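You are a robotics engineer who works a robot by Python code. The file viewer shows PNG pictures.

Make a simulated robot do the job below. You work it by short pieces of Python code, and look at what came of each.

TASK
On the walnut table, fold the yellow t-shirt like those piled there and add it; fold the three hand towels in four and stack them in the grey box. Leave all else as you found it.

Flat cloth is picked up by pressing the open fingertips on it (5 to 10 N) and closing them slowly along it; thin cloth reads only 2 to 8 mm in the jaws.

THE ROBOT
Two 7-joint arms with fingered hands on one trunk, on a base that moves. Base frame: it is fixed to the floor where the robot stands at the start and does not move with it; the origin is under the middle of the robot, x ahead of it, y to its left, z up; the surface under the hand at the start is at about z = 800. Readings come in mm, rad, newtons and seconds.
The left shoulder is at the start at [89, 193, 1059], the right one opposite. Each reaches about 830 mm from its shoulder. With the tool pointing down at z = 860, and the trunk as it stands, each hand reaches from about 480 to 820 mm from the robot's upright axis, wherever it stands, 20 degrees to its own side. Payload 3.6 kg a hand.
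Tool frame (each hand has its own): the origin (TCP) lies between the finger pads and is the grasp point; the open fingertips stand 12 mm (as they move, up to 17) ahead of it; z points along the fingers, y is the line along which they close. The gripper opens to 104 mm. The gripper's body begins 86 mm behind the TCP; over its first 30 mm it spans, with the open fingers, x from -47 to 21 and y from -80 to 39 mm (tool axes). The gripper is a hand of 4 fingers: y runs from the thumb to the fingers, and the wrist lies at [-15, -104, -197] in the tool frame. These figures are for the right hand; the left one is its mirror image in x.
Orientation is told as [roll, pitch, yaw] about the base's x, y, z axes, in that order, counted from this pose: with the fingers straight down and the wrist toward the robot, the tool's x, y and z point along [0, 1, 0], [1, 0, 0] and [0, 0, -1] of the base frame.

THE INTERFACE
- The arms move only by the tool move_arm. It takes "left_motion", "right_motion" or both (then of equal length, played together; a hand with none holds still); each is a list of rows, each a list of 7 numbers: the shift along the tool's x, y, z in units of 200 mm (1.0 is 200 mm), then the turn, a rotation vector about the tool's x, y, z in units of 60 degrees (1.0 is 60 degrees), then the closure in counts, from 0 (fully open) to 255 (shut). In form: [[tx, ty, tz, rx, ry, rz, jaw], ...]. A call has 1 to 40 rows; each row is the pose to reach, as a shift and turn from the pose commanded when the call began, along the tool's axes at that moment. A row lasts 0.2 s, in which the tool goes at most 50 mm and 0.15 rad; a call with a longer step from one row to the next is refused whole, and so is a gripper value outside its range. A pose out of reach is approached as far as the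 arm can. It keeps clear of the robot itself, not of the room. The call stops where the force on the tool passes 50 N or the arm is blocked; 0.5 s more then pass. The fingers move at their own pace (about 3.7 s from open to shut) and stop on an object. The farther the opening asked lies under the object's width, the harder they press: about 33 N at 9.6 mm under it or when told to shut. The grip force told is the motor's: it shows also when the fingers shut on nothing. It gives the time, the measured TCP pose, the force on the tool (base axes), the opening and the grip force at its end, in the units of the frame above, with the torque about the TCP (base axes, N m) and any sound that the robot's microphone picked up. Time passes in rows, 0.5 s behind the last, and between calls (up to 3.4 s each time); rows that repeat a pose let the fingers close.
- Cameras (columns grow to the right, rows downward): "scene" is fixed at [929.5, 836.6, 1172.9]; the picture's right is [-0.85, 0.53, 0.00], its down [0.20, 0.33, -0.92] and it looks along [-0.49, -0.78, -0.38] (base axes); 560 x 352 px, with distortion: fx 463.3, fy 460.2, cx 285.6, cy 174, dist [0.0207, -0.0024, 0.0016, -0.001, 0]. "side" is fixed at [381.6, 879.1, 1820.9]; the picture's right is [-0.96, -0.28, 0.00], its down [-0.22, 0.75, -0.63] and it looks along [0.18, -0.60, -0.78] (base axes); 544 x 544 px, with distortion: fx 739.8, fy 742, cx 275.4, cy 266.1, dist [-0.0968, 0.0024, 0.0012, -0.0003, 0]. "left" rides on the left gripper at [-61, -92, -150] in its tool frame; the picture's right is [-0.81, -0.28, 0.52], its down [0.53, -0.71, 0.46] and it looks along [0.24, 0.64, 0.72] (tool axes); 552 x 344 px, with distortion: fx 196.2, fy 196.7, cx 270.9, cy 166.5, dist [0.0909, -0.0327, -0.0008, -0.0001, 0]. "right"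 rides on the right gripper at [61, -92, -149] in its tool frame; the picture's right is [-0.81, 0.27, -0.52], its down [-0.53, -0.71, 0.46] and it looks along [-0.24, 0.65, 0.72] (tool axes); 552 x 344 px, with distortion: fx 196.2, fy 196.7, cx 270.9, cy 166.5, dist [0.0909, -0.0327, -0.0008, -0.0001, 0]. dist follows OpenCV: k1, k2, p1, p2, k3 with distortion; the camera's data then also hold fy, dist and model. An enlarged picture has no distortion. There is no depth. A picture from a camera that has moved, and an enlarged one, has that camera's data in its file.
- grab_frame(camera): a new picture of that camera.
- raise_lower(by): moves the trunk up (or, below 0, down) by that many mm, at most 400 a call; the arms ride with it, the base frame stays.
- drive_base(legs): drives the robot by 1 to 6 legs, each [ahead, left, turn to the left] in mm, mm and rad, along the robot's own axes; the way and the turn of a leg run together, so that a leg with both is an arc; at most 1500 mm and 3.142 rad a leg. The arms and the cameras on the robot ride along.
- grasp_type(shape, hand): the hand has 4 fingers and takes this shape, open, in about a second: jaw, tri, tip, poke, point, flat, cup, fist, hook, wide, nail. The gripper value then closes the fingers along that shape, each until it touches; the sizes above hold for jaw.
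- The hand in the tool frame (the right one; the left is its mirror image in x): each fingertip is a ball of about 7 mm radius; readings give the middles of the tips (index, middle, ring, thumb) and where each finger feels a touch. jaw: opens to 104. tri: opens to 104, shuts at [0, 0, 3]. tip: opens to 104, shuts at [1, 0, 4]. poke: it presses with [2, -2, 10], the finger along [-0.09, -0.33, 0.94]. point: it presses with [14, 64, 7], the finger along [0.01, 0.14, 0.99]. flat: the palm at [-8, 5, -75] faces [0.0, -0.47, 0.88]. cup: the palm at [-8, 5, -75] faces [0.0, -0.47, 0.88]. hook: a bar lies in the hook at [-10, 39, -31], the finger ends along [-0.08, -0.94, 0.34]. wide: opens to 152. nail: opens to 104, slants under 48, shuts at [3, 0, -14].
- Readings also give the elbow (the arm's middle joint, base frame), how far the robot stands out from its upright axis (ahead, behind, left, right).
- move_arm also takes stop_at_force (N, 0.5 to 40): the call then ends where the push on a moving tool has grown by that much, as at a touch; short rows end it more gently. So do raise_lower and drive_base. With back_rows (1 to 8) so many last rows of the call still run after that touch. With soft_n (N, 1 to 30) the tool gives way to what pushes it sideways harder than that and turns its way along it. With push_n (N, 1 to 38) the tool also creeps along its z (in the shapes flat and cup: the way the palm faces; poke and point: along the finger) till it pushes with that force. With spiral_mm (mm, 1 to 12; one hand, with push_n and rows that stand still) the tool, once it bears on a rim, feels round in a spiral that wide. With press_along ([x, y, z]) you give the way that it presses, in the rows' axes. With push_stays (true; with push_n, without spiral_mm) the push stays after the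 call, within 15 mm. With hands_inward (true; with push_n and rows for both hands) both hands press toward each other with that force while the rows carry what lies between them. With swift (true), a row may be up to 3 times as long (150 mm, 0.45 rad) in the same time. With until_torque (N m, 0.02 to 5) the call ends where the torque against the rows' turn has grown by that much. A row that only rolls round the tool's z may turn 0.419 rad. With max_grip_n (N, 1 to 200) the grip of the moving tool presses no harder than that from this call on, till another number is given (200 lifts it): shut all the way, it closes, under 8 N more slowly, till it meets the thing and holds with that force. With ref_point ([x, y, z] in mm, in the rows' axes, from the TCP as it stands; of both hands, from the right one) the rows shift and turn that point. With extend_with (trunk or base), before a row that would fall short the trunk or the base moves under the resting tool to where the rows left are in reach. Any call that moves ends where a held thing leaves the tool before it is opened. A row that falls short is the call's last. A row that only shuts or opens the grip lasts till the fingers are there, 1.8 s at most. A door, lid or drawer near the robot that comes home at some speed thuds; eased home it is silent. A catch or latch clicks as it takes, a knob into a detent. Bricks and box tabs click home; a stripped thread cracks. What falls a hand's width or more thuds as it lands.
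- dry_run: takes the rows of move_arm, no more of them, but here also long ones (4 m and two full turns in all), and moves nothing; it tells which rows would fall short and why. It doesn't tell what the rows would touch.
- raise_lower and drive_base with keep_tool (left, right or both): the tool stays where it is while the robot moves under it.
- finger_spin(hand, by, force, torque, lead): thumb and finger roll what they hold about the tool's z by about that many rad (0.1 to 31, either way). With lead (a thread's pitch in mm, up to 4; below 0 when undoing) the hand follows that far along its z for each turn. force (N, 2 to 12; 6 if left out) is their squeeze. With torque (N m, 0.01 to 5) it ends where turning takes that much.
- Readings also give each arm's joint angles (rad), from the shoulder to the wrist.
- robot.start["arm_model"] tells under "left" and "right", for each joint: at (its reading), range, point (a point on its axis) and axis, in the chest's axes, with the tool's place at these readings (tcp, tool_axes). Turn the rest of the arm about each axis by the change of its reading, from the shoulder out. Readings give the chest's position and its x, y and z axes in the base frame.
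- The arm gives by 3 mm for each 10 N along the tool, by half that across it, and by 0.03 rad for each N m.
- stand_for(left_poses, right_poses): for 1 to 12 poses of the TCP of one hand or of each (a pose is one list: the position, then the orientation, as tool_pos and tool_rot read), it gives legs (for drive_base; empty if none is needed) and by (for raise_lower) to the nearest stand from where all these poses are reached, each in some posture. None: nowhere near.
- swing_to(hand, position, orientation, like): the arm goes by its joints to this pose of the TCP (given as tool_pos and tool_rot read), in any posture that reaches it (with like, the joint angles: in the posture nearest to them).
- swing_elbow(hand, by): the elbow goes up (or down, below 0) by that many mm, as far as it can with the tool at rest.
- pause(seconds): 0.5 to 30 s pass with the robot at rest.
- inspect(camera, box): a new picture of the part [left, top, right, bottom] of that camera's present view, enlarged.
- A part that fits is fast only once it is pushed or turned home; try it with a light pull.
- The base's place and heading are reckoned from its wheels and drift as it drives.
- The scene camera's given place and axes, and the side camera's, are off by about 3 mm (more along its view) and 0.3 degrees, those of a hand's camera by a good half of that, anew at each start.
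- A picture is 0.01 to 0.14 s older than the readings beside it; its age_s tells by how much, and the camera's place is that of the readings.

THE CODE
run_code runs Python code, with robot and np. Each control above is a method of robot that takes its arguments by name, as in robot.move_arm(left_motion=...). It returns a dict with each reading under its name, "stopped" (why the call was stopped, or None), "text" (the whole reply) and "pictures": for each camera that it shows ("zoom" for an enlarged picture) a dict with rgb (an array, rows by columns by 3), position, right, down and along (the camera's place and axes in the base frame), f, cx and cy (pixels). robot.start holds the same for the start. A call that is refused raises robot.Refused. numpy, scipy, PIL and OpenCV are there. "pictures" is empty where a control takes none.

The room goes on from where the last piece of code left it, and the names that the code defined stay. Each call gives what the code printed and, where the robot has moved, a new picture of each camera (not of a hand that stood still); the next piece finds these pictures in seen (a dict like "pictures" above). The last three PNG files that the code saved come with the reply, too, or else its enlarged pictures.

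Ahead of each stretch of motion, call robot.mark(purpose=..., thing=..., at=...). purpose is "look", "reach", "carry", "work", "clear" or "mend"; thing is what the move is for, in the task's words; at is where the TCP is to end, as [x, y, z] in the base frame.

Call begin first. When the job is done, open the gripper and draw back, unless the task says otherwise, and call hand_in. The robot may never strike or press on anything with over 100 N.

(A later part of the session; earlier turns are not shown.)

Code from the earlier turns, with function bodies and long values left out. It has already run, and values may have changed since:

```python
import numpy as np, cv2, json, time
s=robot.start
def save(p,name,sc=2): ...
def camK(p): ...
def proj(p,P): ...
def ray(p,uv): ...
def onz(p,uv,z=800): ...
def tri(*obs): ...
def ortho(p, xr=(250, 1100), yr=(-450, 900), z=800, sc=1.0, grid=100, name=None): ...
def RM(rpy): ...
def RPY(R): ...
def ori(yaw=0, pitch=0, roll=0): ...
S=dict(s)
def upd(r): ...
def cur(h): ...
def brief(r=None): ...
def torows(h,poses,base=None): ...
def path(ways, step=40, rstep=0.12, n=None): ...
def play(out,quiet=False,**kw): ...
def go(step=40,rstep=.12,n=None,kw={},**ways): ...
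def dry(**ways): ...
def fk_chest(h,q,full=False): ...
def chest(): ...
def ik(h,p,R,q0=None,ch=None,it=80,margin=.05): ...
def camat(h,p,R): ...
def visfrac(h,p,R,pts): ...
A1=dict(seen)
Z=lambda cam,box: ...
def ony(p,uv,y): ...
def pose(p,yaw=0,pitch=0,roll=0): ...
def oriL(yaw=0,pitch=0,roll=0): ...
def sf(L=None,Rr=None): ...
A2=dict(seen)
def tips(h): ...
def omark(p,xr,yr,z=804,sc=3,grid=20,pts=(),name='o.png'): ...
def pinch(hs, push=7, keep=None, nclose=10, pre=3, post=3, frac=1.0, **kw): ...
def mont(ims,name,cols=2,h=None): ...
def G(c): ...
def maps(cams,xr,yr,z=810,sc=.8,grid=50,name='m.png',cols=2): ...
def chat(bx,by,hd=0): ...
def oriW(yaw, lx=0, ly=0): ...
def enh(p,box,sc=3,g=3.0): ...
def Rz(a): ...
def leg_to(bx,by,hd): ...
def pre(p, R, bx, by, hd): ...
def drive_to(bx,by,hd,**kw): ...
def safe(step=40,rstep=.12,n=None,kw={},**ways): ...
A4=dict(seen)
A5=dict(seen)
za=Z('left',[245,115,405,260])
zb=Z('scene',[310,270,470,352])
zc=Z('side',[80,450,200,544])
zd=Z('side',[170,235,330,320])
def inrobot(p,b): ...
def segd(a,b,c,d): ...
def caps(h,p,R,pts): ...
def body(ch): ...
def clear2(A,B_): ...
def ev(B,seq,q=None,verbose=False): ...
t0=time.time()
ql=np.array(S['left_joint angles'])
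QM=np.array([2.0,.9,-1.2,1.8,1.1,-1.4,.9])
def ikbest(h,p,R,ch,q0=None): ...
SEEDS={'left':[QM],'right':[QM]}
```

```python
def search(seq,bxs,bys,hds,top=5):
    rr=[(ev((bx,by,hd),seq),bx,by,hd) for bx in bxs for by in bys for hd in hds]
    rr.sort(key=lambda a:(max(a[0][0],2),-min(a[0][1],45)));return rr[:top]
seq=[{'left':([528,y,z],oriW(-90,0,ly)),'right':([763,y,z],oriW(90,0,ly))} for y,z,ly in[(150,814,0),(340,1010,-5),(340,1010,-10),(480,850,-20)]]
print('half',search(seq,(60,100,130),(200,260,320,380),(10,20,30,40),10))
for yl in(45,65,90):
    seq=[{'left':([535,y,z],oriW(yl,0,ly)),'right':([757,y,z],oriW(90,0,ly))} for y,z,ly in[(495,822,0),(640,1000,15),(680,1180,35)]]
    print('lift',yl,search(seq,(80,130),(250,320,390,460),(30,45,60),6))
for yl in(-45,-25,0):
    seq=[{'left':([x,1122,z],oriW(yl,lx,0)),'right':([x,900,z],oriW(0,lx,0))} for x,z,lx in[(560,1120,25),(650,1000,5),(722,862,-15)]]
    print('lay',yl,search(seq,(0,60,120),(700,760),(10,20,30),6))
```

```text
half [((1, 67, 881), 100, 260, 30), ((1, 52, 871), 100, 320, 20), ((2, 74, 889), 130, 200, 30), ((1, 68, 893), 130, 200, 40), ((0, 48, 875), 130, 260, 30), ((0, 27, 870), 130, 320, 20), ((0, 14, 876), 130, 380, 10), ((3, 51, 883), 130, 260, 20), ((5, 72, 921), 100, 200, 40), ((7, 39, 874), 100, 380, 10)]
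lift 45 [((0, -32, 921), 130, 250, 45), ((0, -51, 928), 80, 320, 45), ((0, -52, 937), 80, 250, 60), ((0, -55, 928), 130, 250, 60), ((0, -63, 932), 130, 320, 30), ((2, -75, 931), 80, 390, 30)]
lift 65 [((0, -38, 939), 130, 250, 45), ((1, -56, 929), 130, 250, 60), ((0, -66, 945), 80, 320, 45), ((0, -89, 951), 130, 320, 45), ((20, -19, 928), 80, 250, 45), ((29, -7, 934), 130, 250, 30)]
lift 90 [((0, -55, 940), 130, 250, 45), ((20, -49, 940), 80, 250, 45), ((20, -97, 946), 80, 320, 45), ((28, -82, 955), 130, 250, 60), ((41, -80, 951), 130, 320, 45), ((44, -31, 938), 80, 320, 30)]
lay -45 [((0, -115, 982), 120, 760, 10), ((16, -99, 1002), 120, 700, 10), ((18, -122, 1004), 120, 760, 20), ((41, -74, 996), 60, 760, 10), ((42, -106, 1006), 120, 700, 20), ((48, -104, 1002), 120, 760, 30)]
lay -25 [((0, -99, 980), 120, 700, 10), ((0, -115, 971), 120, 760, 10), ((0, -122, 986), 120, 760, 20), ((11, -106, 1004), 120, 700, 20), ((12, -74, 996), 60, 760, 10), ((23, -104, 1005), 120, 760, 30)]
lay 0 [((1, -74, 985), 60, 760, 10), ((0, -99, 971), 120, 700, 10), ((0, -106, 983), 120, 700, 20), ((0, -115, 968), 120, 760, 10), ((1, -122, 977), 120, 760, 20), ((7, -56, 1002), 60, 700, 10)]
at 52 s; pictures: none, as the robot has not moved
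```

```python
B=(100,255,30);ch=chat(*B)
pR,RR=[760,165,915],oriW(90)
qg,e,er,pts=ikbest('right',pR,RR,ch);print(np.round(qg,2),e,np.round(pts[3]))
q0=np.array(S['right_joint angles'])
for t in np.linspace(0,1,9):
    P,R,pts,_=fk_chest('right',q0+(qg-q0)*t,True);print(np.round(ch[1]@P+ch[0]),np.round(ch[1]@pts[5]+ch[0]),np.round(ch[1]@pts[3]+ch[0]))
seq=[{'left':([528,y,z],oriW(-90,0,ly)),'right':([763,y,z],oriW(90,0,ly))} for y,z,ly in[(160,900,0),(160,814,0),(340,1010,-5),(340,1010,-10),(480,850,-20)]]
print(ev(B,seq,verbose=True))
```

```text
[ 1.92  1.25 -1.04  1.32  1.96 -1.47 -0.98] 0.012676948617786864 [ 521.  -60. 1045.]
[758. 491. 896.] [ 685.  400. 1087.] [ 584.  135. 1029.]
[712. 540. 952.] [ 710.  362. 1087.] [ 583.  109. 1028.]
[ 727.  545. 1062.] [ 731.  323. 1088.] [ 580.   83. 1028.]
[ 811.  485. 1157.] [ 748.  281. 1089.] [ 575.   57. 1029.]
[ 918.  375. 1174.] [ 762.  238. 1092.] [ 568.   32. 1030.]
[ 985.  259. 1104.] [ 771.  194. 1095.] [ 559.    7. 1033.]
[971. 183. 994.] [ 777.  150. 1099.] [ 548.  -17. 1036.]
[883. 161. 916.] [ 778.  105. 1105.] [ 535.  -39. 1040.]
[760. 165. 915.] [ 775.   61. 1112.] [ 521.  -60. 1045.]
left [528 160 900] 0 [ 2.05 -0.31 -1.32  1.35  1.68 -1.24 -0.49] [ 390.  501. 1031.] 63
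right [763 160 900] 0 [ 1.89  1.26 -1.05  1.3   1.97 -1.44 -1.02] [ 519.  -62. 1041.] 319
  arms 101
left [528 160 814] 0 [ 1.9  -0.29 -1.46  1.34  1.59 -1.13 -0.55] [381. 503. 985.] 100
right [763 160 814] 0 [ 1.71  1.26 -1.1   1.3   2.01 -1.25 -1.14] [ 514.  -65. 1019.] 319
  arms 118
left [ 528  340 1010] 0 [ 2.15  0.11 -1.08  1.48  1.97 -1.48 -0.66] [ 346.  628. 1066.] 69
right [ 763  340 1010] 0 [ 2.23  0.75 -1.09  1.09  1.72 -1.62 -0.65] [ 581.   83. 1088.] 252
  arms 126
left [ 528  340 1010] 0 [ 2.1   0.14 -1.05  1.5   1.99 -1.45 -0.68] [ 342.  636. 1051.] 81
right [ 763  340 1010] 0 [ 2.27  0.7  -1.13  1.04  1.68 -1.67 -0.65] [ 582.   99. 1098.] 241
  arms 121
left [528 480 850] 1 [ 1.72  0.43 -1.02  1.38  2.04 -1.49 -1.24] [262. 691. 946.] 237
right [763 480 850] 0 [ 2.14  0.16 -1.29  0.44  1.52 -1.44 -0.79] [ 555.  265. 1056.] 157
  arms 126
(1, 63, 881)
at 52 s; pictures: none, as the robot has not moved
```

```python
robot.mark(purpose='reach',thing='yellow t-shirt',at=[760,165,900])
drive_to(*B);brief()
try:
    r=upd(robot.swing_to(hand='right',position=[762,165,905],orientation=RPY(oriW(90)).tolist(),like=qg.tolist()));print(r['text'])
except robot.Refused as e: print('refused',e)
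```

```text
t 54.9 stopped None base [97.1, 251.7, 0.514] trunk [-290.0, 246.0]
  left [342.9, 785.2, 905.2] [0.3, -3.2, 43.6] F [0.0, 0.0, -0.2] w 49.2 g 0.1 elb [-35.0, 755.0, 1065.0]
  right [757.1, 483.8, 894.9] [-0.2, -3.1, 43.6] F [0.1, -0.1, 0.0] w 47.8 g 0.0 elb [580.0, 130.0, 1028.0]
time: 60.6
left_tool_pos: [342.9, 785.1, 905.2]
left_tool_rot: [0.004, -0.056, 0.761]
left_wrist_force: [-0.2, 0.0, 0.0]
left_wrist_torque: [0.0, -0.03, -0.02]
left_gripper_width: 49.2
left_gripper_force: 0.1
left_shape: jaw
left_fingertips: [[-6.3, 31.9, 4.6], [10.9, 31.9, 4.0], [27.1, 31.5, -0.1], [0.7, -33.4, 2.9]]
left_joint angles: [2.136, 1.527, -1.395, 2.274, 1.056, -1.302, 1.049]
left_elbow: [-35.0, 755.0, 1064.0]
right_tool_pos: [762.1, 165.3, 905.4]
right_tool_rot: [-0.002, -0.002, 1.573]
right_wrist_force: [0.1, 0.1, 0.1]
right_wrist_torque: [-0.02, 0.01, 0.01]
right_gripper_width: 48.1
right_gripper_force: 0.1
right_shape: jaw
right_fingertips: [[6.2, 31.7, 4.0], [-10.2, 31.9, 3.5], [-28.6, 32.9, 0.1], [0.4, -33.0, 3.5]]
right_joint angles: [1.871, 1.218, -0.988, 1.292, 1.936, -1.473, -0.998]
right_elbow: [521.0, -57.0, 1036.0]
trunk travel left (down, up): [-290.0, 246.0]
robot x, y, heading: [97.2, 251.5, 0.514]
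stands out: [600.0, 290.0, 570.0, 580.0]
chest position: [160.0, 287.8, 1072.0]
chest axes: [[0.716, 0.4025, -0.5704], [-0.4901, 0.8717, 0.0], [0.4972, 0.2795, 0.8214]]
at 61 s; pictures: scene, right, left, side
```

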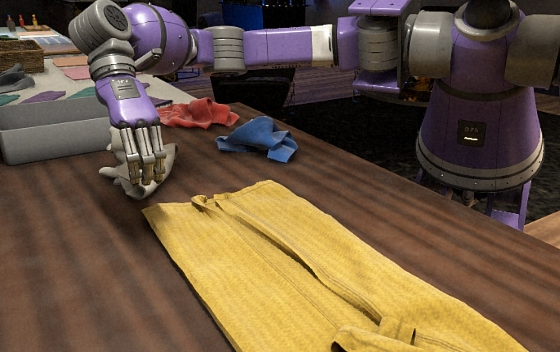

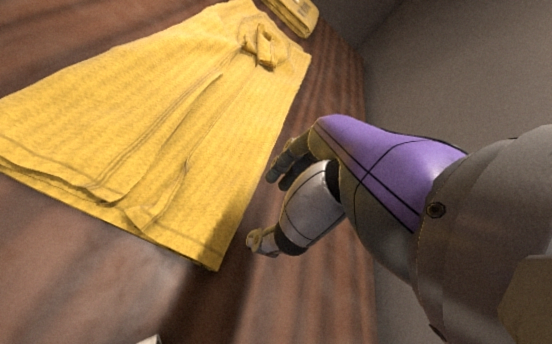

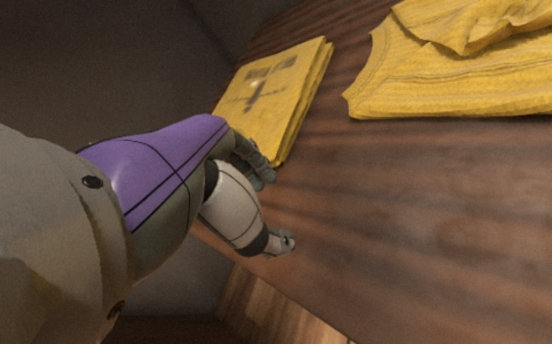

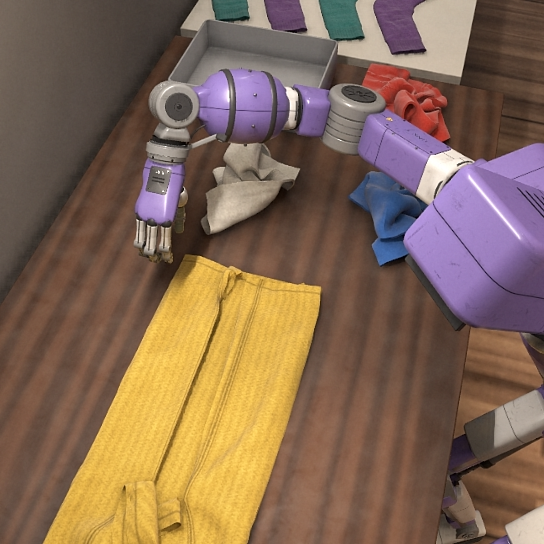

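```python
A6=dict(seen)
zr=Z('right',[0,80,290,290]);zl=Z('left',[200,0,500,190])
omark(zr,(480,820),(80,260),z=808,pts=tips('right'),name='o.png',sc=3)
omark(zl,(360,820),(700,1200),z=808,sc=1.6,grid=50,name='o2.png');save(zl,'a.png',1.8)
```

```text
at 61 s; pictures: o.png, o2.png, a.png
```

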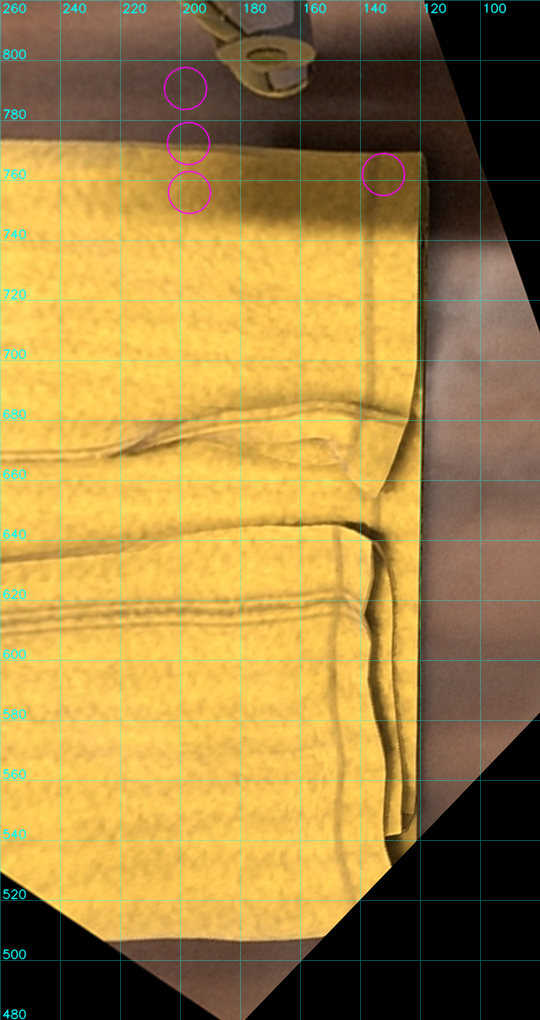

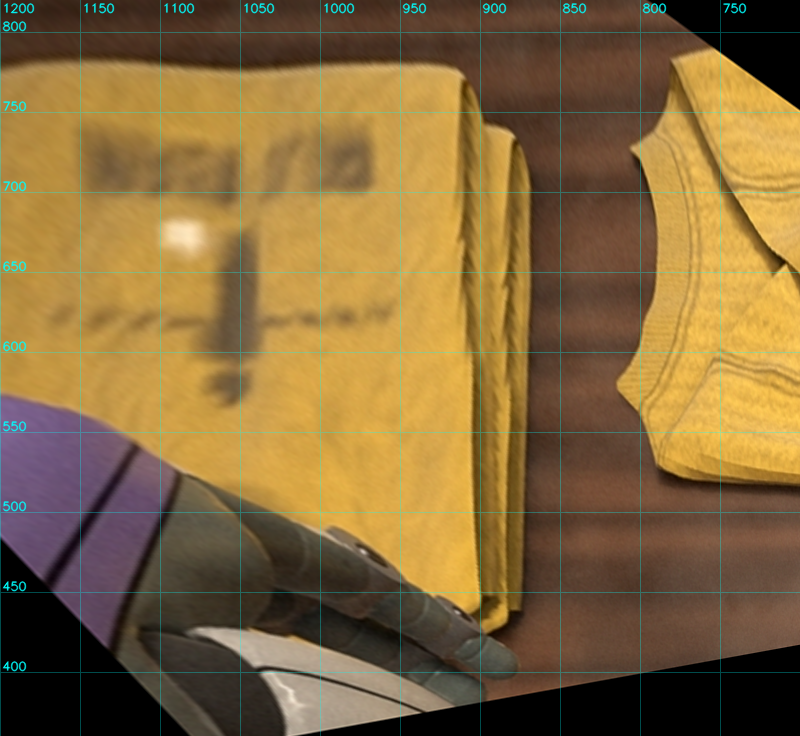

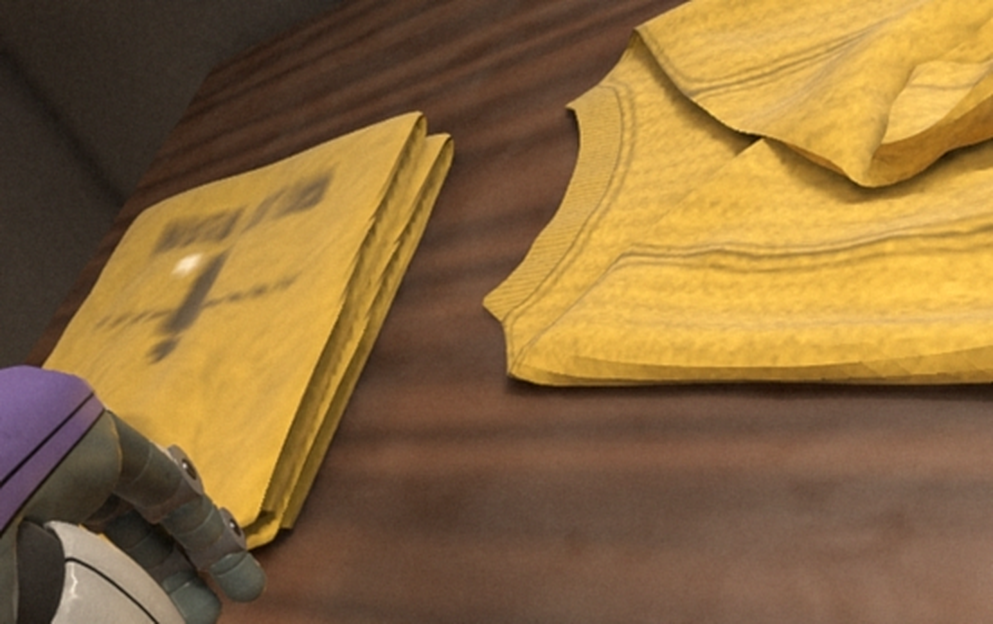

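```python
robot.mark(purpose='reach',thing='yellow t-shirt',at=[526,172,850])
safe(left=[([480,500,935],oriW(-25),135),([524,215,890],oriW(-85),135),([526,172,850],oriW(-90),135)],
     right=[([760,165,885],oriW(90),135),([758,165,860],oriW(90),135),([757,165,845],oriW(90),135)]);brief()
zl=Z('left',[200,110,460,320]);zr=Z('right',[120,130,340,320])
a=omark(zl,(470,620),(80,260),z=810,pts=tips('left'),name=None);b=omark(zr,(660,810),(80,260),z=808,pts=tips('right'),name=None)
mont([a,b],'m.png')
```

```text
t 65.7 stopped None base [97.2, 251.5, 0.514] trunk [-290.0, 246.0]
  left [525.3, 171.7, 849.5] [-0.2, 0.2, -90.2] F [-0.4, -0.2, 0.1] w 49.0 g 0.0 elb [387.0, 520.0, 1040.0]
  right [756.8, 164.3, 844.6] [-0.1, 0.0, 89.7] F [0.0, -0.3, 0.4] w 49.2 g 0.2 elb [511.0, -66.0, 1021.0]
at 66 s; pictures: scene, right, left, side, m.png
```

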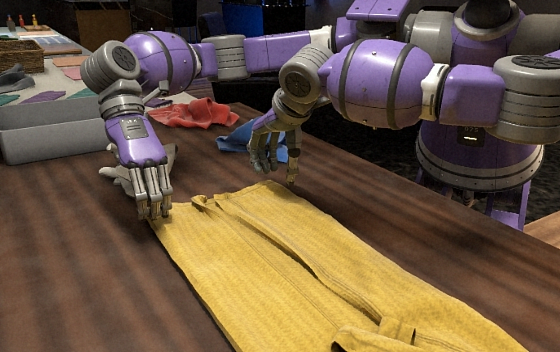

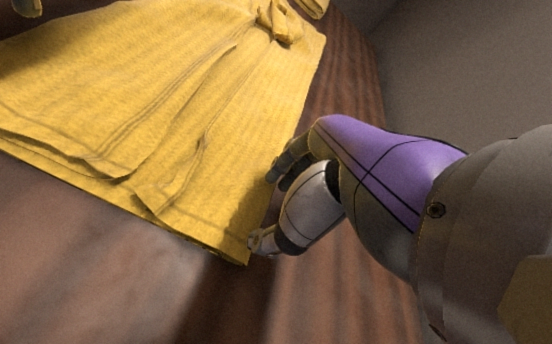

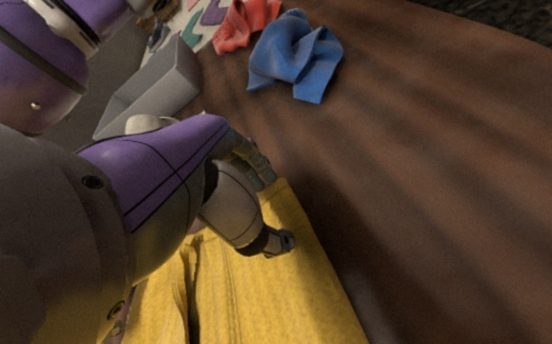

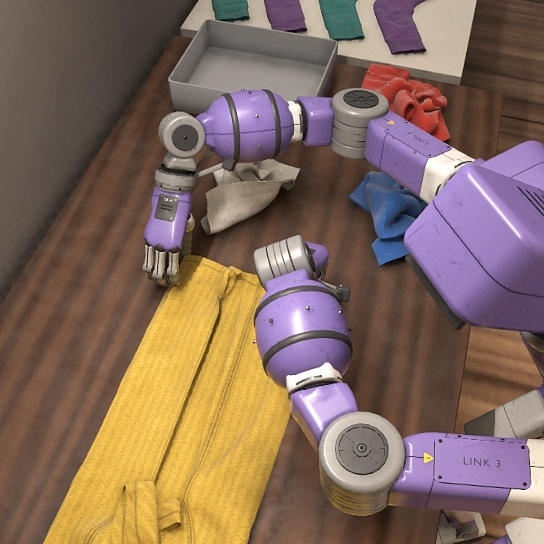

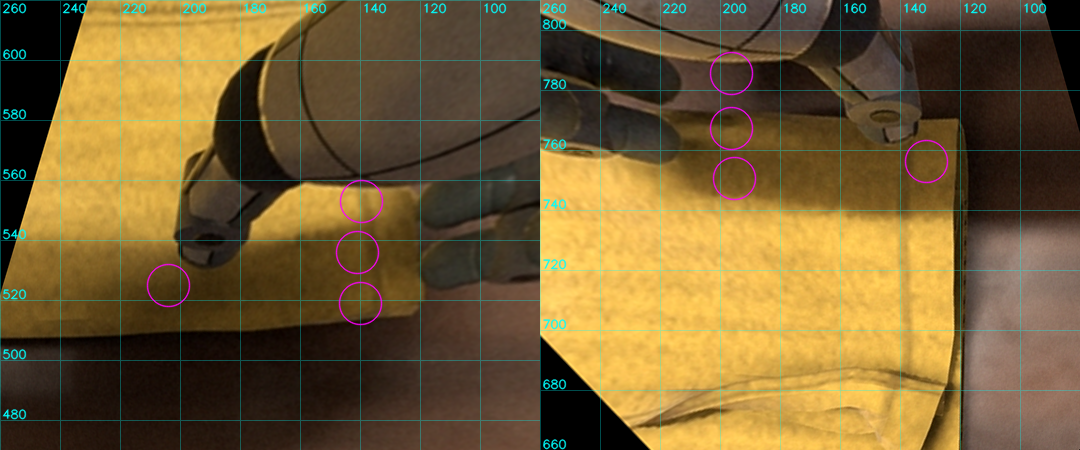

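```python
robot.mark(purpose='reach',thing='yellow t-shirt',at=[531,167,818])
safe(left=[([531,167,820],oriW(-90),135)],right=[([754,164,820],oriW(90),135)],n=3)
robot.mark(purpose='work',thing='yellow t-shirt',at=[531,185,814])
r=pinch(['left','right'],keep={'left':-.9,'right':.9},push=8,quiet=True,nclose=12,pre=4);print(S['left_fingertips'],S['right_fingertips'])
zl=Z('left',[200,130,380,280]);zr=Z('right',[150,130,340,290]);mont([zl,zr],'m.png')
```

```text
t 71.1 stopped None base [97.2, 251.6, 0.516] trunk [-290.0, 246.0]
  left [531.8, 185.5, 812.1] [0.4, -0.5, -89.6] F [0.2, -1.1, 8.4] w 6.0 g 32.8 elb [382.0, 531.0, 1013.0]
  right [753.9, 184.4, 813.2] [-0.1, -0.1, 90.1] F [1.3, -0.4, 8.4] w 3.7 g 33.9 elb [515.0, -58.0, 1008.0]
[[-7.0, 11.9, 3.2], [11.1, 10.6, 3.5], [27.9, 6.8, 0.3], [-2.1, -2.3, 0.7]] [[6.9, 7.5, 2.7], [-12.1, 7.1, 1.9], [-28.6, 5.6, -0.2], [-4.3, 4.4, -2.5]]
at 71 s; pictures: scene, right, left, side, m.png
```

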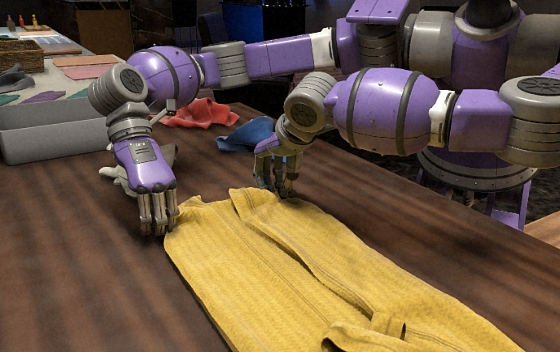

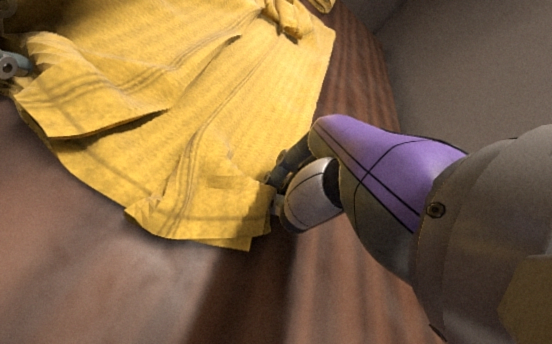

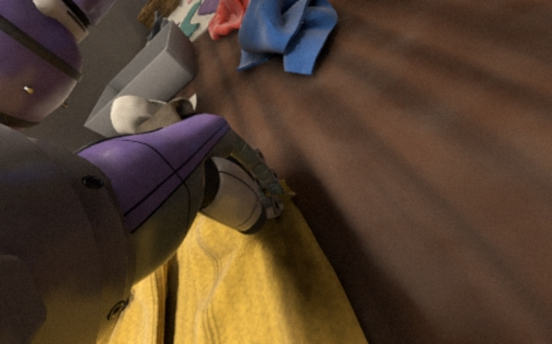

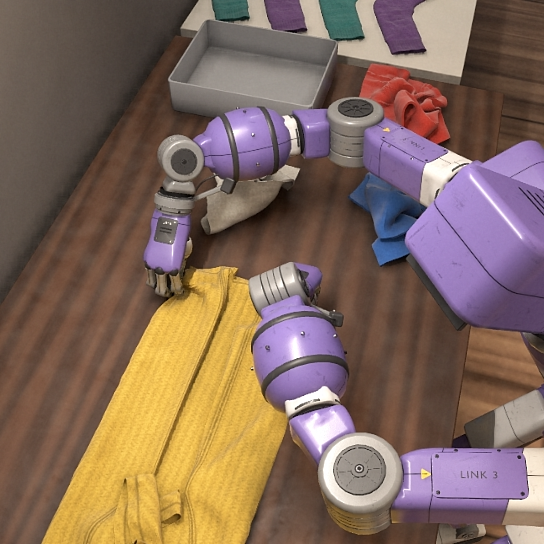

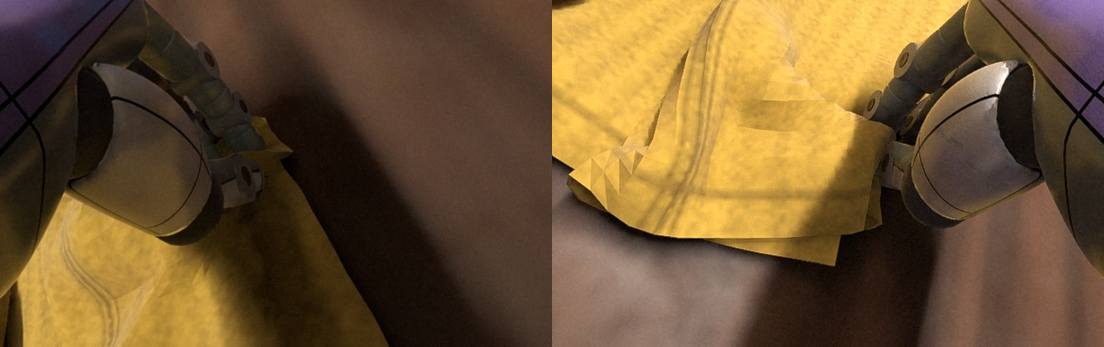

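```python
robot.mark(purpose='work',thing='yellow t-shirt',at=[530,360,1005])
W=[(195,840,0),(255,910,0),(360,1005,-6)]
safe(left=[([530,y,z],oriW(-90,0,l),255) for y,z,l in W],right=[([755,y,z],oriW(90,0,l),255) for y,z,l in W],step=22);brief()
```

```text
t 74.6 stopped None base [97.2, 251.6, 0.514] trunk [-290.0, 246.0]
  left [531.2, 360.3, 1001.5] [-0.1, -5.7, -90.2] F [-0.2, -0.1, -0.6] w 2.8 g 32.7 elb [329.0, 651.0, 1096.0]
  right [755.5, 360.6, 1000.1] [0.4, 6.2, 90.3] F [-0.7, 0.2, -0.1] w 2.5 g 32.5 elb [580.0, 102.0, 1082.0]
at 75 s; pictures: scene, right, left, side
```

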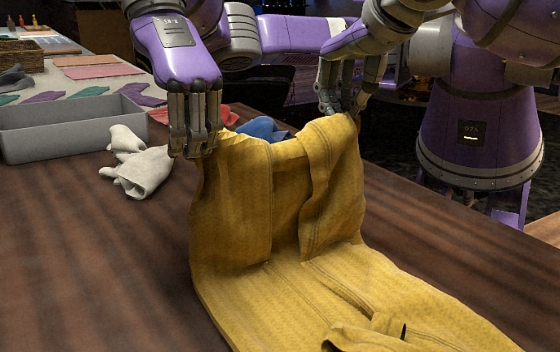

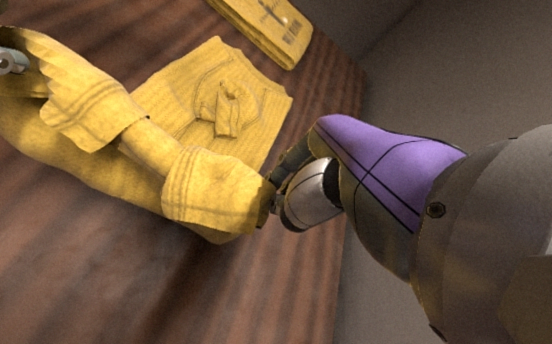

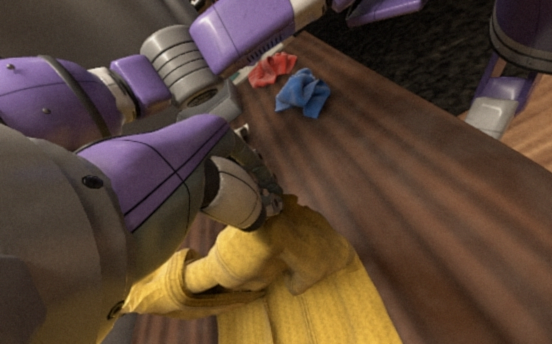

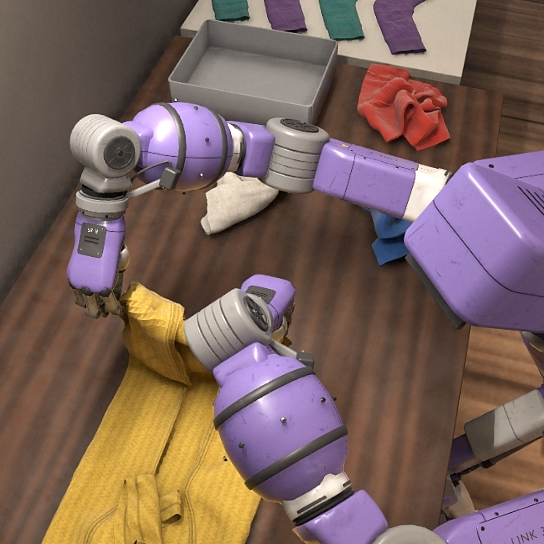

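```python
hd=np.degrees(S['robot x, y, heading'][2])
SEEDS={h:[S[h+'_joint angles'],QM] for h in('left','right')}
for by in(520,535,550):
  for l in(-10,-20):
    seq=[{'left':([530,y,z],oriW(-90,0,ly)),'right':([755,y,z],oriW(90,0,ly))} for y,z,ly in[(700,940,-10),(780,850,l)]]
    print(by,l,ev((97,by,hd),seq))
robot.mark(purpose='work',thing='yellow t-shirt',at=[531,640,1001])
drive_to(97,535,hd);brief()
maps(['side','right'],(450,850),(350,950),z=812,sc=1.1)
```

```text
520 -10 (1, 118, 937)
520 -20 (10, 118, 918)
535 -10 (0, 118, 937)
535 -20 (2, 117, 916)
550 -10 (0, 118, 936)
550 -20 (0, 118, 915)
t 78.4 stopped None base [96.8, 537.4, 0.512] trunk [-291.0, 245.0]
  left [531.8, 642.3, 1001.3] [-0.1, -5.6, -90.1] F [-0.1, -0.3, -0.6] w 2.5 g 32.7 elb [329.0, 933.0, 1096.0]
  right [756.2, 642.6, 999.7] [0.4, 6.1, 90.3] F [0.3, -0.1, 0.1] w 2.5 g 32.8 elb [580.0, 384.0, 1082.0]
at 79 s; pictures: scene, right, left, side, m.png
```

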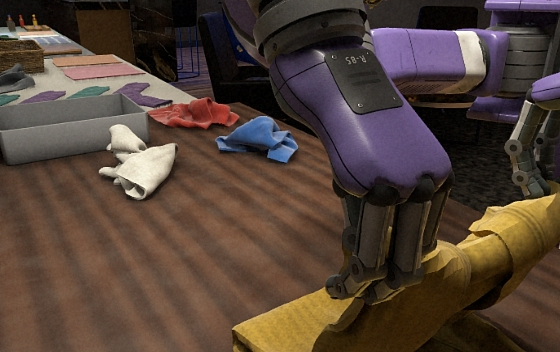

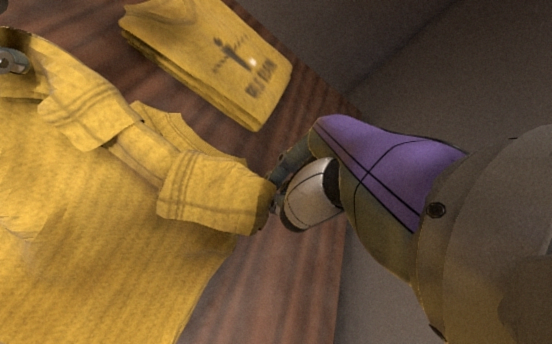

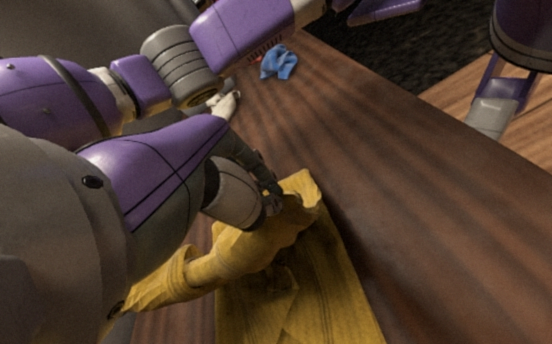

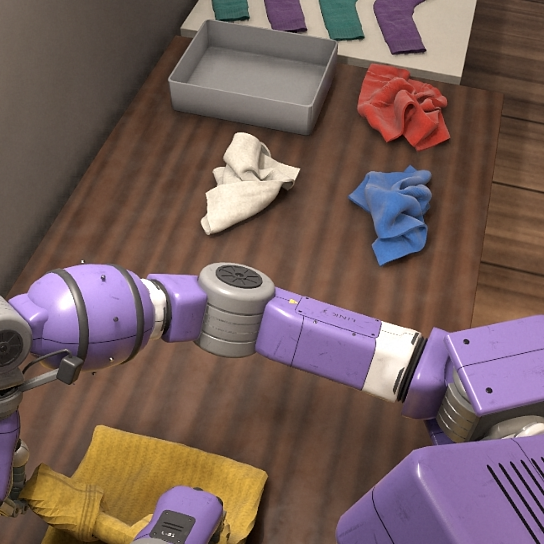

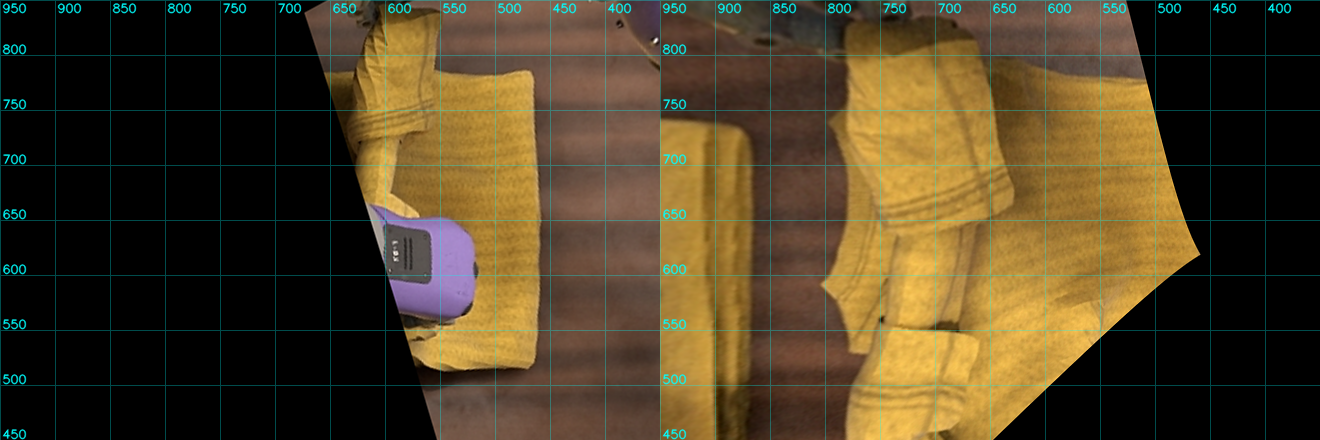

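```python
robot.mark(purpose='work',thing='yellow t-shirt',at=[547,770,842])
W=[(710,935,-10,9),(770,842,-14,16)]
safe(left=[([531+d,y,z],oriW(-90,0,l),255) for y,z,l,d in W],right=[([756+d,y,z],oriW(90,0,l),255) for y,z,l,d in W],step=22);brief()
maps(['side','right'],(450,850),(350,950),z=818,sc=1.1)
```

```text
t 81.4 stopped None base [96.8, 537.8, 0.512] trunk [-291.0, 245.0]
  left [546.5, 770.7, 841.8] [0.2, -14.0, -90.2] F [0.0, -0.6, -0.3] w 2.5 g 33.0 elb [279.0, 979.0, 992.0]
  right [772.0, 770.5, 841.7] [-0.1, 14.2, 89.9] F [0.4, 0.2, 0.0] w 2.5 g 32.8 elb [547.0, 556.0, 1053.0]
at 82 s; pictures: scene, right, left, side, m.png
```

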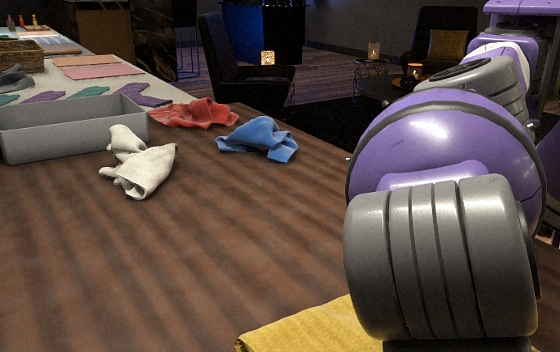

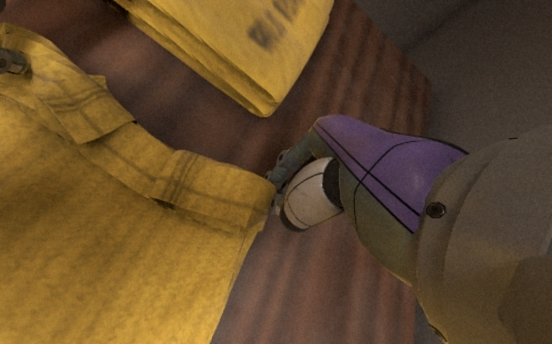

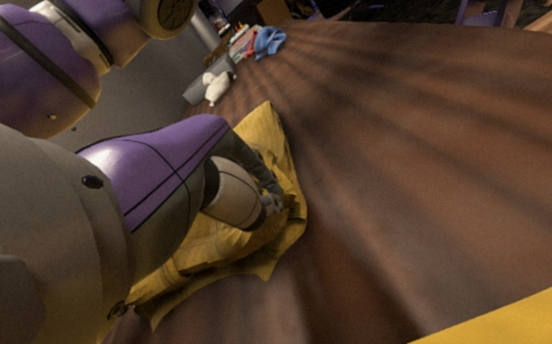

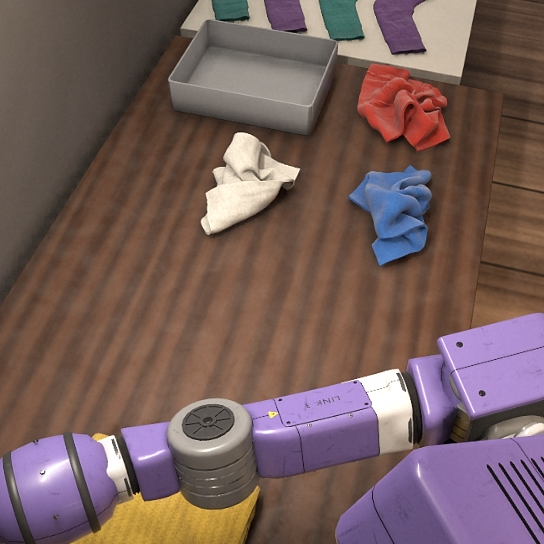

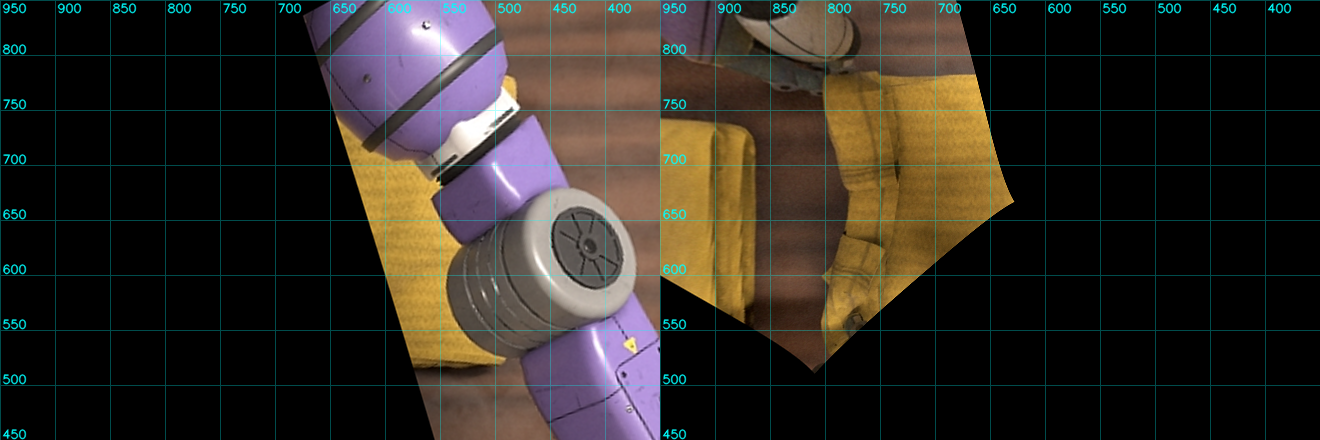

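```python
robot.mark(purpose='clear',thing='yellow t-shirt',at=[547,750,910])
W=[(772,845,-12,190),(772,858,-8,135),(745,915,0,130)]
safe(left=[([547,y,z],oriW(-90,0,l),j) for y,z,l,j in W],right=[([770,y,z],oriW(90,0,l),j) for y,z,l,j in W],step=12,rstep=.04);brief()
def body(ch):
    c,Rc=ch
    return [(c+Rc@[0,0,-330],c+Rc@[0,0,0],115),(c+Rc@[-100,0,250],c+Rc@[-15,0,270],105)]
SEEDS={h:[S[h+'_joint angles'],QM] for h in('left','right')}
for yl in(45,70,90):
    seq=[{'left':([548,y,z],oriW(yl,0,ly)),'right':([765,y,z],oriW(90,0,ly))} for y,z,ly in[(510,822,0),(610,1000,30),(660,1210,65)]]
    print('lift',yl,search(seq,(90,130),(230,290,350),(35,45,55),4))
for yl in(-45,-20,0):
    seq=[{'left':([x,1120,z],oriW(yl,lx,0)),'right':([x,902,z],oriW(0,lx,0))} for x,z,lx in[(390,1215,70),(480,1110,45)]]
    print('lay1',yl,search(seq,(-180,-120,-60),(700,760),(10,20,30),4))
    seq=[{'left':([x,1120,z],oriW(yl,lx,0)),'right':([x,902,z],oriW(0,lx,0))} for x,z,lx in[(590,1110,45),(650,1000,15),(715,862,-10)]]
    print('lay2',yl,search(seq,(0,40,80),(700,760),(10,20,30),4))
```

```text
t 83.8 stopped None base [96.8, 537.8, 0.512] trunk [-291.0, 245.0]
  left [547.5, 745.1, 915.2] [-0.1, 0.0, -89.8] F [0.0, -0.3, -0.1] w 48.3 g 0.1 elb [304.0, 966.0, 1054.0]
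  right [770.0, 744.6, 914.6] [0.1, 0.2, 90.0] F [-0.1, -0.2, 0.2] w 48.3 g 0.0 elb [579.0, 450.0, 1043.0]
lift 45 [((0, 19, 926), 130, 230, 35), ((0, 8, 930), 90, 230, 45), ((0, 1, 924), 130, 230, 45), ((0, -2, 928), 90, 290, 35)]
lift 70 [((0, 3, 930), 90, 230, 45), ((0, -7, 924), 130, 230, 45), ((0, -24, 937), 130, 230, 55), ((0, -25, 935), 90, 230, 55)]
lift 90 [((1, 39, 926), 130, 230, 35), ((0, 32, 924), 130, 230, 45), ((0, 21, 928), 90, 290, 35), ((1, -35, 930), 90, 230, 45)]
lay1 -45 [((0, 56, 992), -180, 700, 10), ((0, 50, 983), -180, 700, 20), ((0, 46, 956), -180, 700, 30), ((0, 32, 981), -180, 760, 10)]
lay2 -45 [((1, -9, 1000), 80, 760, 10), ((26, 5, 997), 80, 700, 10), ((30, -11, 1001), 80, 760, 20), ((36, 26, 981), 40, 760, 10)]
lay1 -20 [((0, 56, 992), -180, 700, 10), ((0, 50, 983), -180, 700, 20), ((0, 46, 956), -180, 700, 30), ((0, 32, 981), -180, 760, 10)]
lay2 -20 [((0, 26, 981), 40, 760, 10), ((0, 5, 983), 80, 700, 10), ((0, -9, 979), 80, 760, 10), ((0, -11, 995), 80, 760, 20)]
lay1 0 [((0, 40, 973), -180, 700, 10), ((0, 40, 949), -180, 700, 20), ((0, 40, 941), -180, 700, 30), ((0, 32, 965), -180, 760, 10)]
lay2 0 [((1, 26, 981), 40, 760, 10), ((0, 5, 978), 80, 700, 10), ((0, -2, 996), 80, 700, 20), ((0, -9, 980), 80, 760, 10)]
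at 84 s; pictures: scene, right, left, side
```

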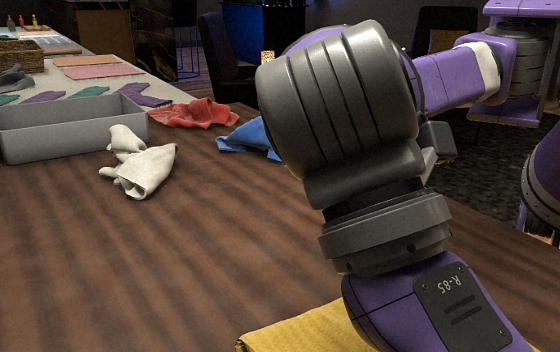

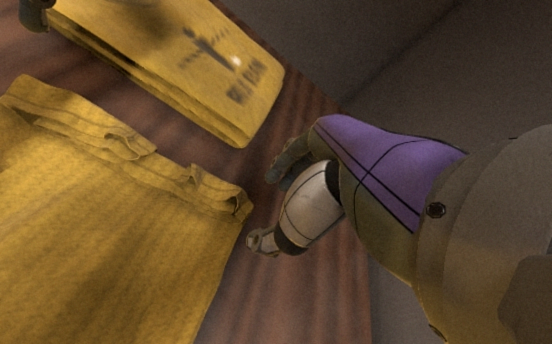

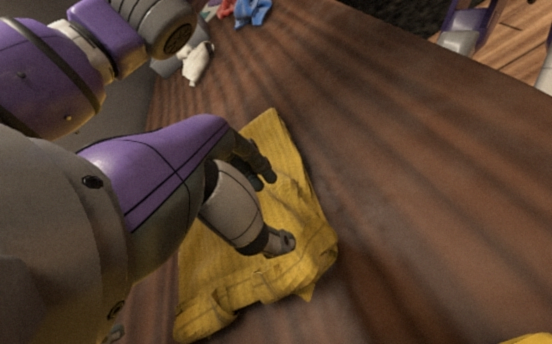

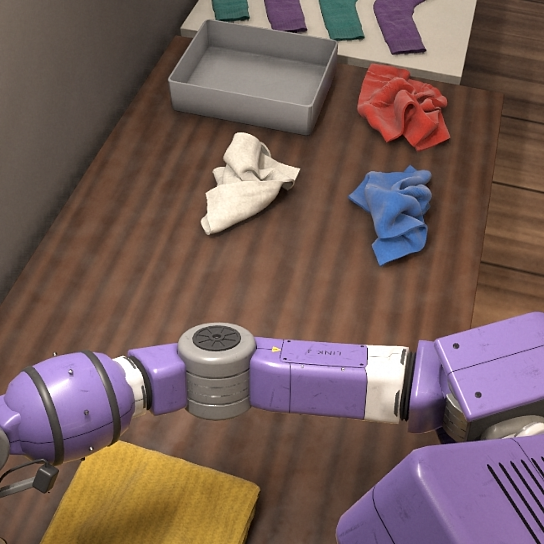

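```python
robot.mark(purpose='reach',thing='yellow t-shirt',at=[548,510,880])
drive_to(110,235,41);brief()
safe(left=[([530,525,905],oriW(0),130),([545,512,880],oriW(90),130)],right=[([745,540,900],oriW(95),130),([762,512,880],oriW(90),130)]);brief()
print(S['left_joint angles'])
zl=Z('left',[200,60,552,344]);zr=Z('right',[0,60,352,344])
a=omark(zl,(480,820),(440,700),z=818,pts=tips('left'),name=None,sc=2);b=omark(zr,(480,820),(440,700),z=818,pts=tips('right'),name=None,sc=2)
mont([a,b],'m.png')
```

```text
t 86.7 stopped None base [118.0, 231.2, 0.71] trunk [-291.0, 245.0]
  left [514.1, 528.7, 914.9] [-0.1, -0.1, -78.1] F [0.1, -0.1, -0.1] w 49.0 g 0.1 elb [231.0, 695.0, 1054.0]
  right [732.1, 573.6, 915.0] [0.1, 0.2, 101.7] F [-0.1, -0.1, 0.1] w 48.3 g 0.1 elb [605.0, 246.0, 1043.0]
t 92.6 stopped None base [118.1, 230.9, 0.712] trunk [-291.0, 245.0]
  left [544.6, 511.0, 880.2] [0.0, 0.0, 89.9] F [-0.2, -0.1, -0.3] w 49.0 g 0.1 elb [317.0, 601.0, 1110.0]
  right [762.2, 510.8, 880.4] [-0.1, 0.2, 90.0] F [0.0, 0.0, 0.2] w 48.3 g 0.0 elb [617.0, 174.0, 1016.0]
[2.337, -0.056, -1.702, 1.524, 1.299, -1.918, 2.361]
at 93 s; pictures: scene, right, left, side, m.png
```

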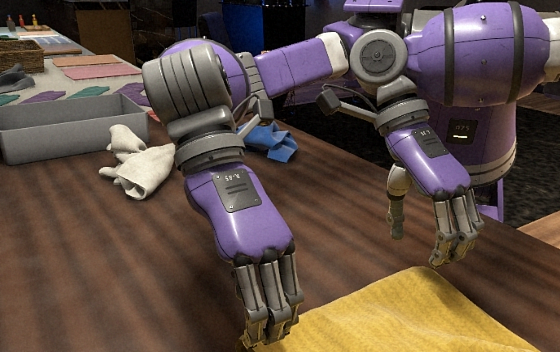

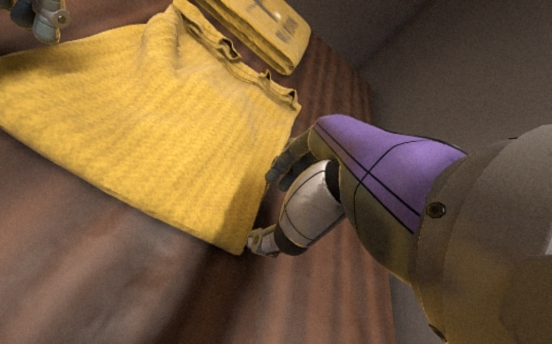

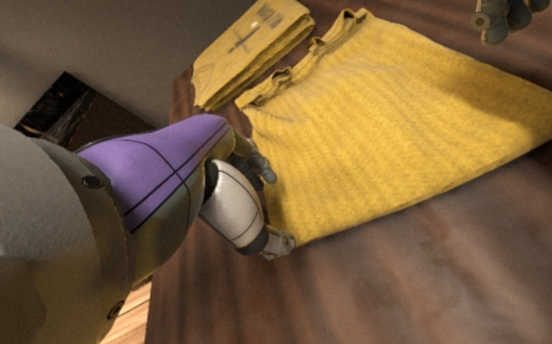

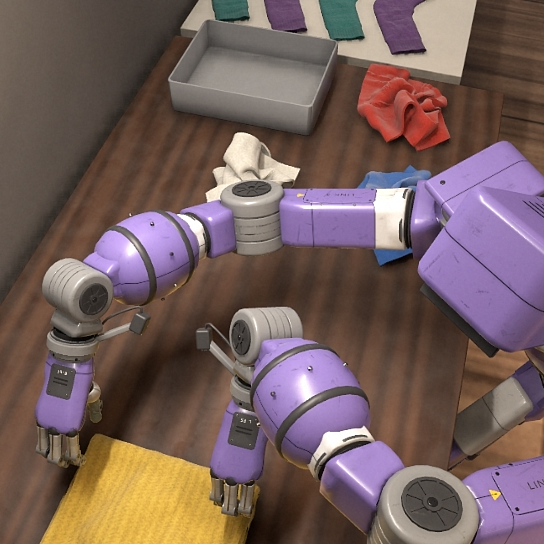

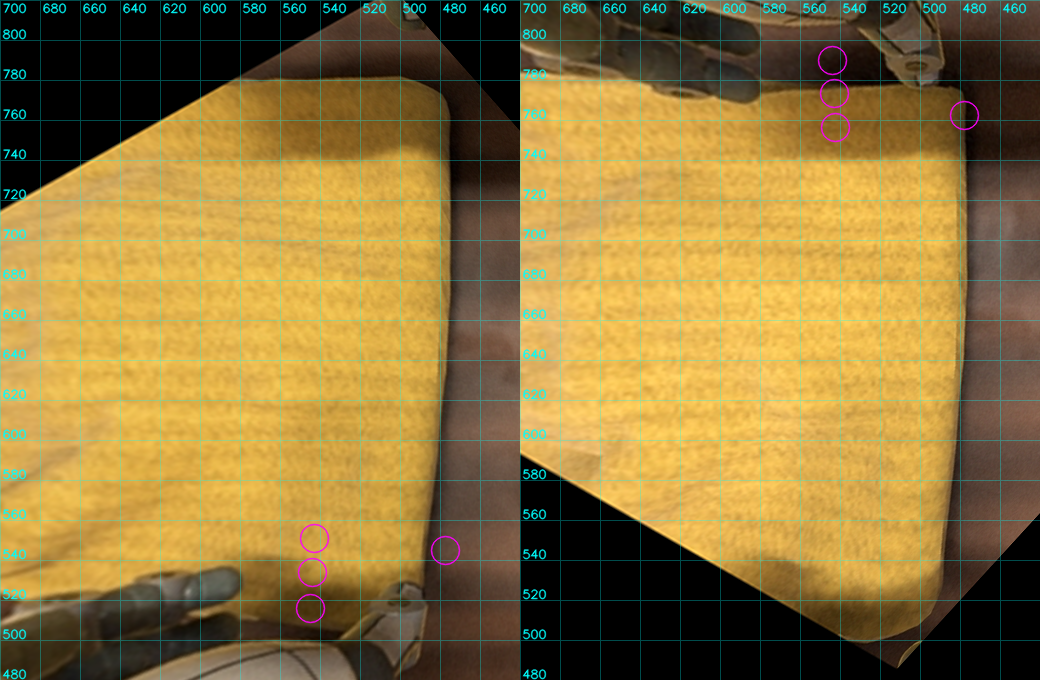

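```python
A7=dict(seen)
zc=Z('left',[0,50,180,160]);save(zc,'a.png',1.6)
print(tri((A1['left'],(64,134.5)),(A7['left'],(64,71))))
zc2=Z('left',[90,250,190,344]);save(zc2,'b.png',1.2)
for uv in[(64,71),(14,127),(40,133),(92,91)]:
    print(uv,np.round(onz(A7['left'],uv,1020)),np.round(onz(A7['left'],uv,900)))
print(np.round(onz(A6['left'],(232,318),0)),np.round(onz(A6['left'],(110,316),0)),np.round(onz(A2['left'],(275,298),0)))
```

```text
(array([-161.18737499, 1598.60200505, 1023.7396268 ]), [5.266106330797999, 5.2661063307983484])
(64, 71) [-1797.  4142.  1020.] [-30333.  48380.    900.]
(14, 127) [-6978.  7865.  1020.] [-97068.  96339.    900.]
(40, 133) [ 470.  555. 1020.] [-1129.  2170.   900.]
(92, 91) [ 538.  522. 1020.] [-264. 1746.  900.]
[-118. 1479.    0.] [-679. 2638.    0.] [-168. 1035.    0.]
at 93 s; pictures: a.png, b.png
```

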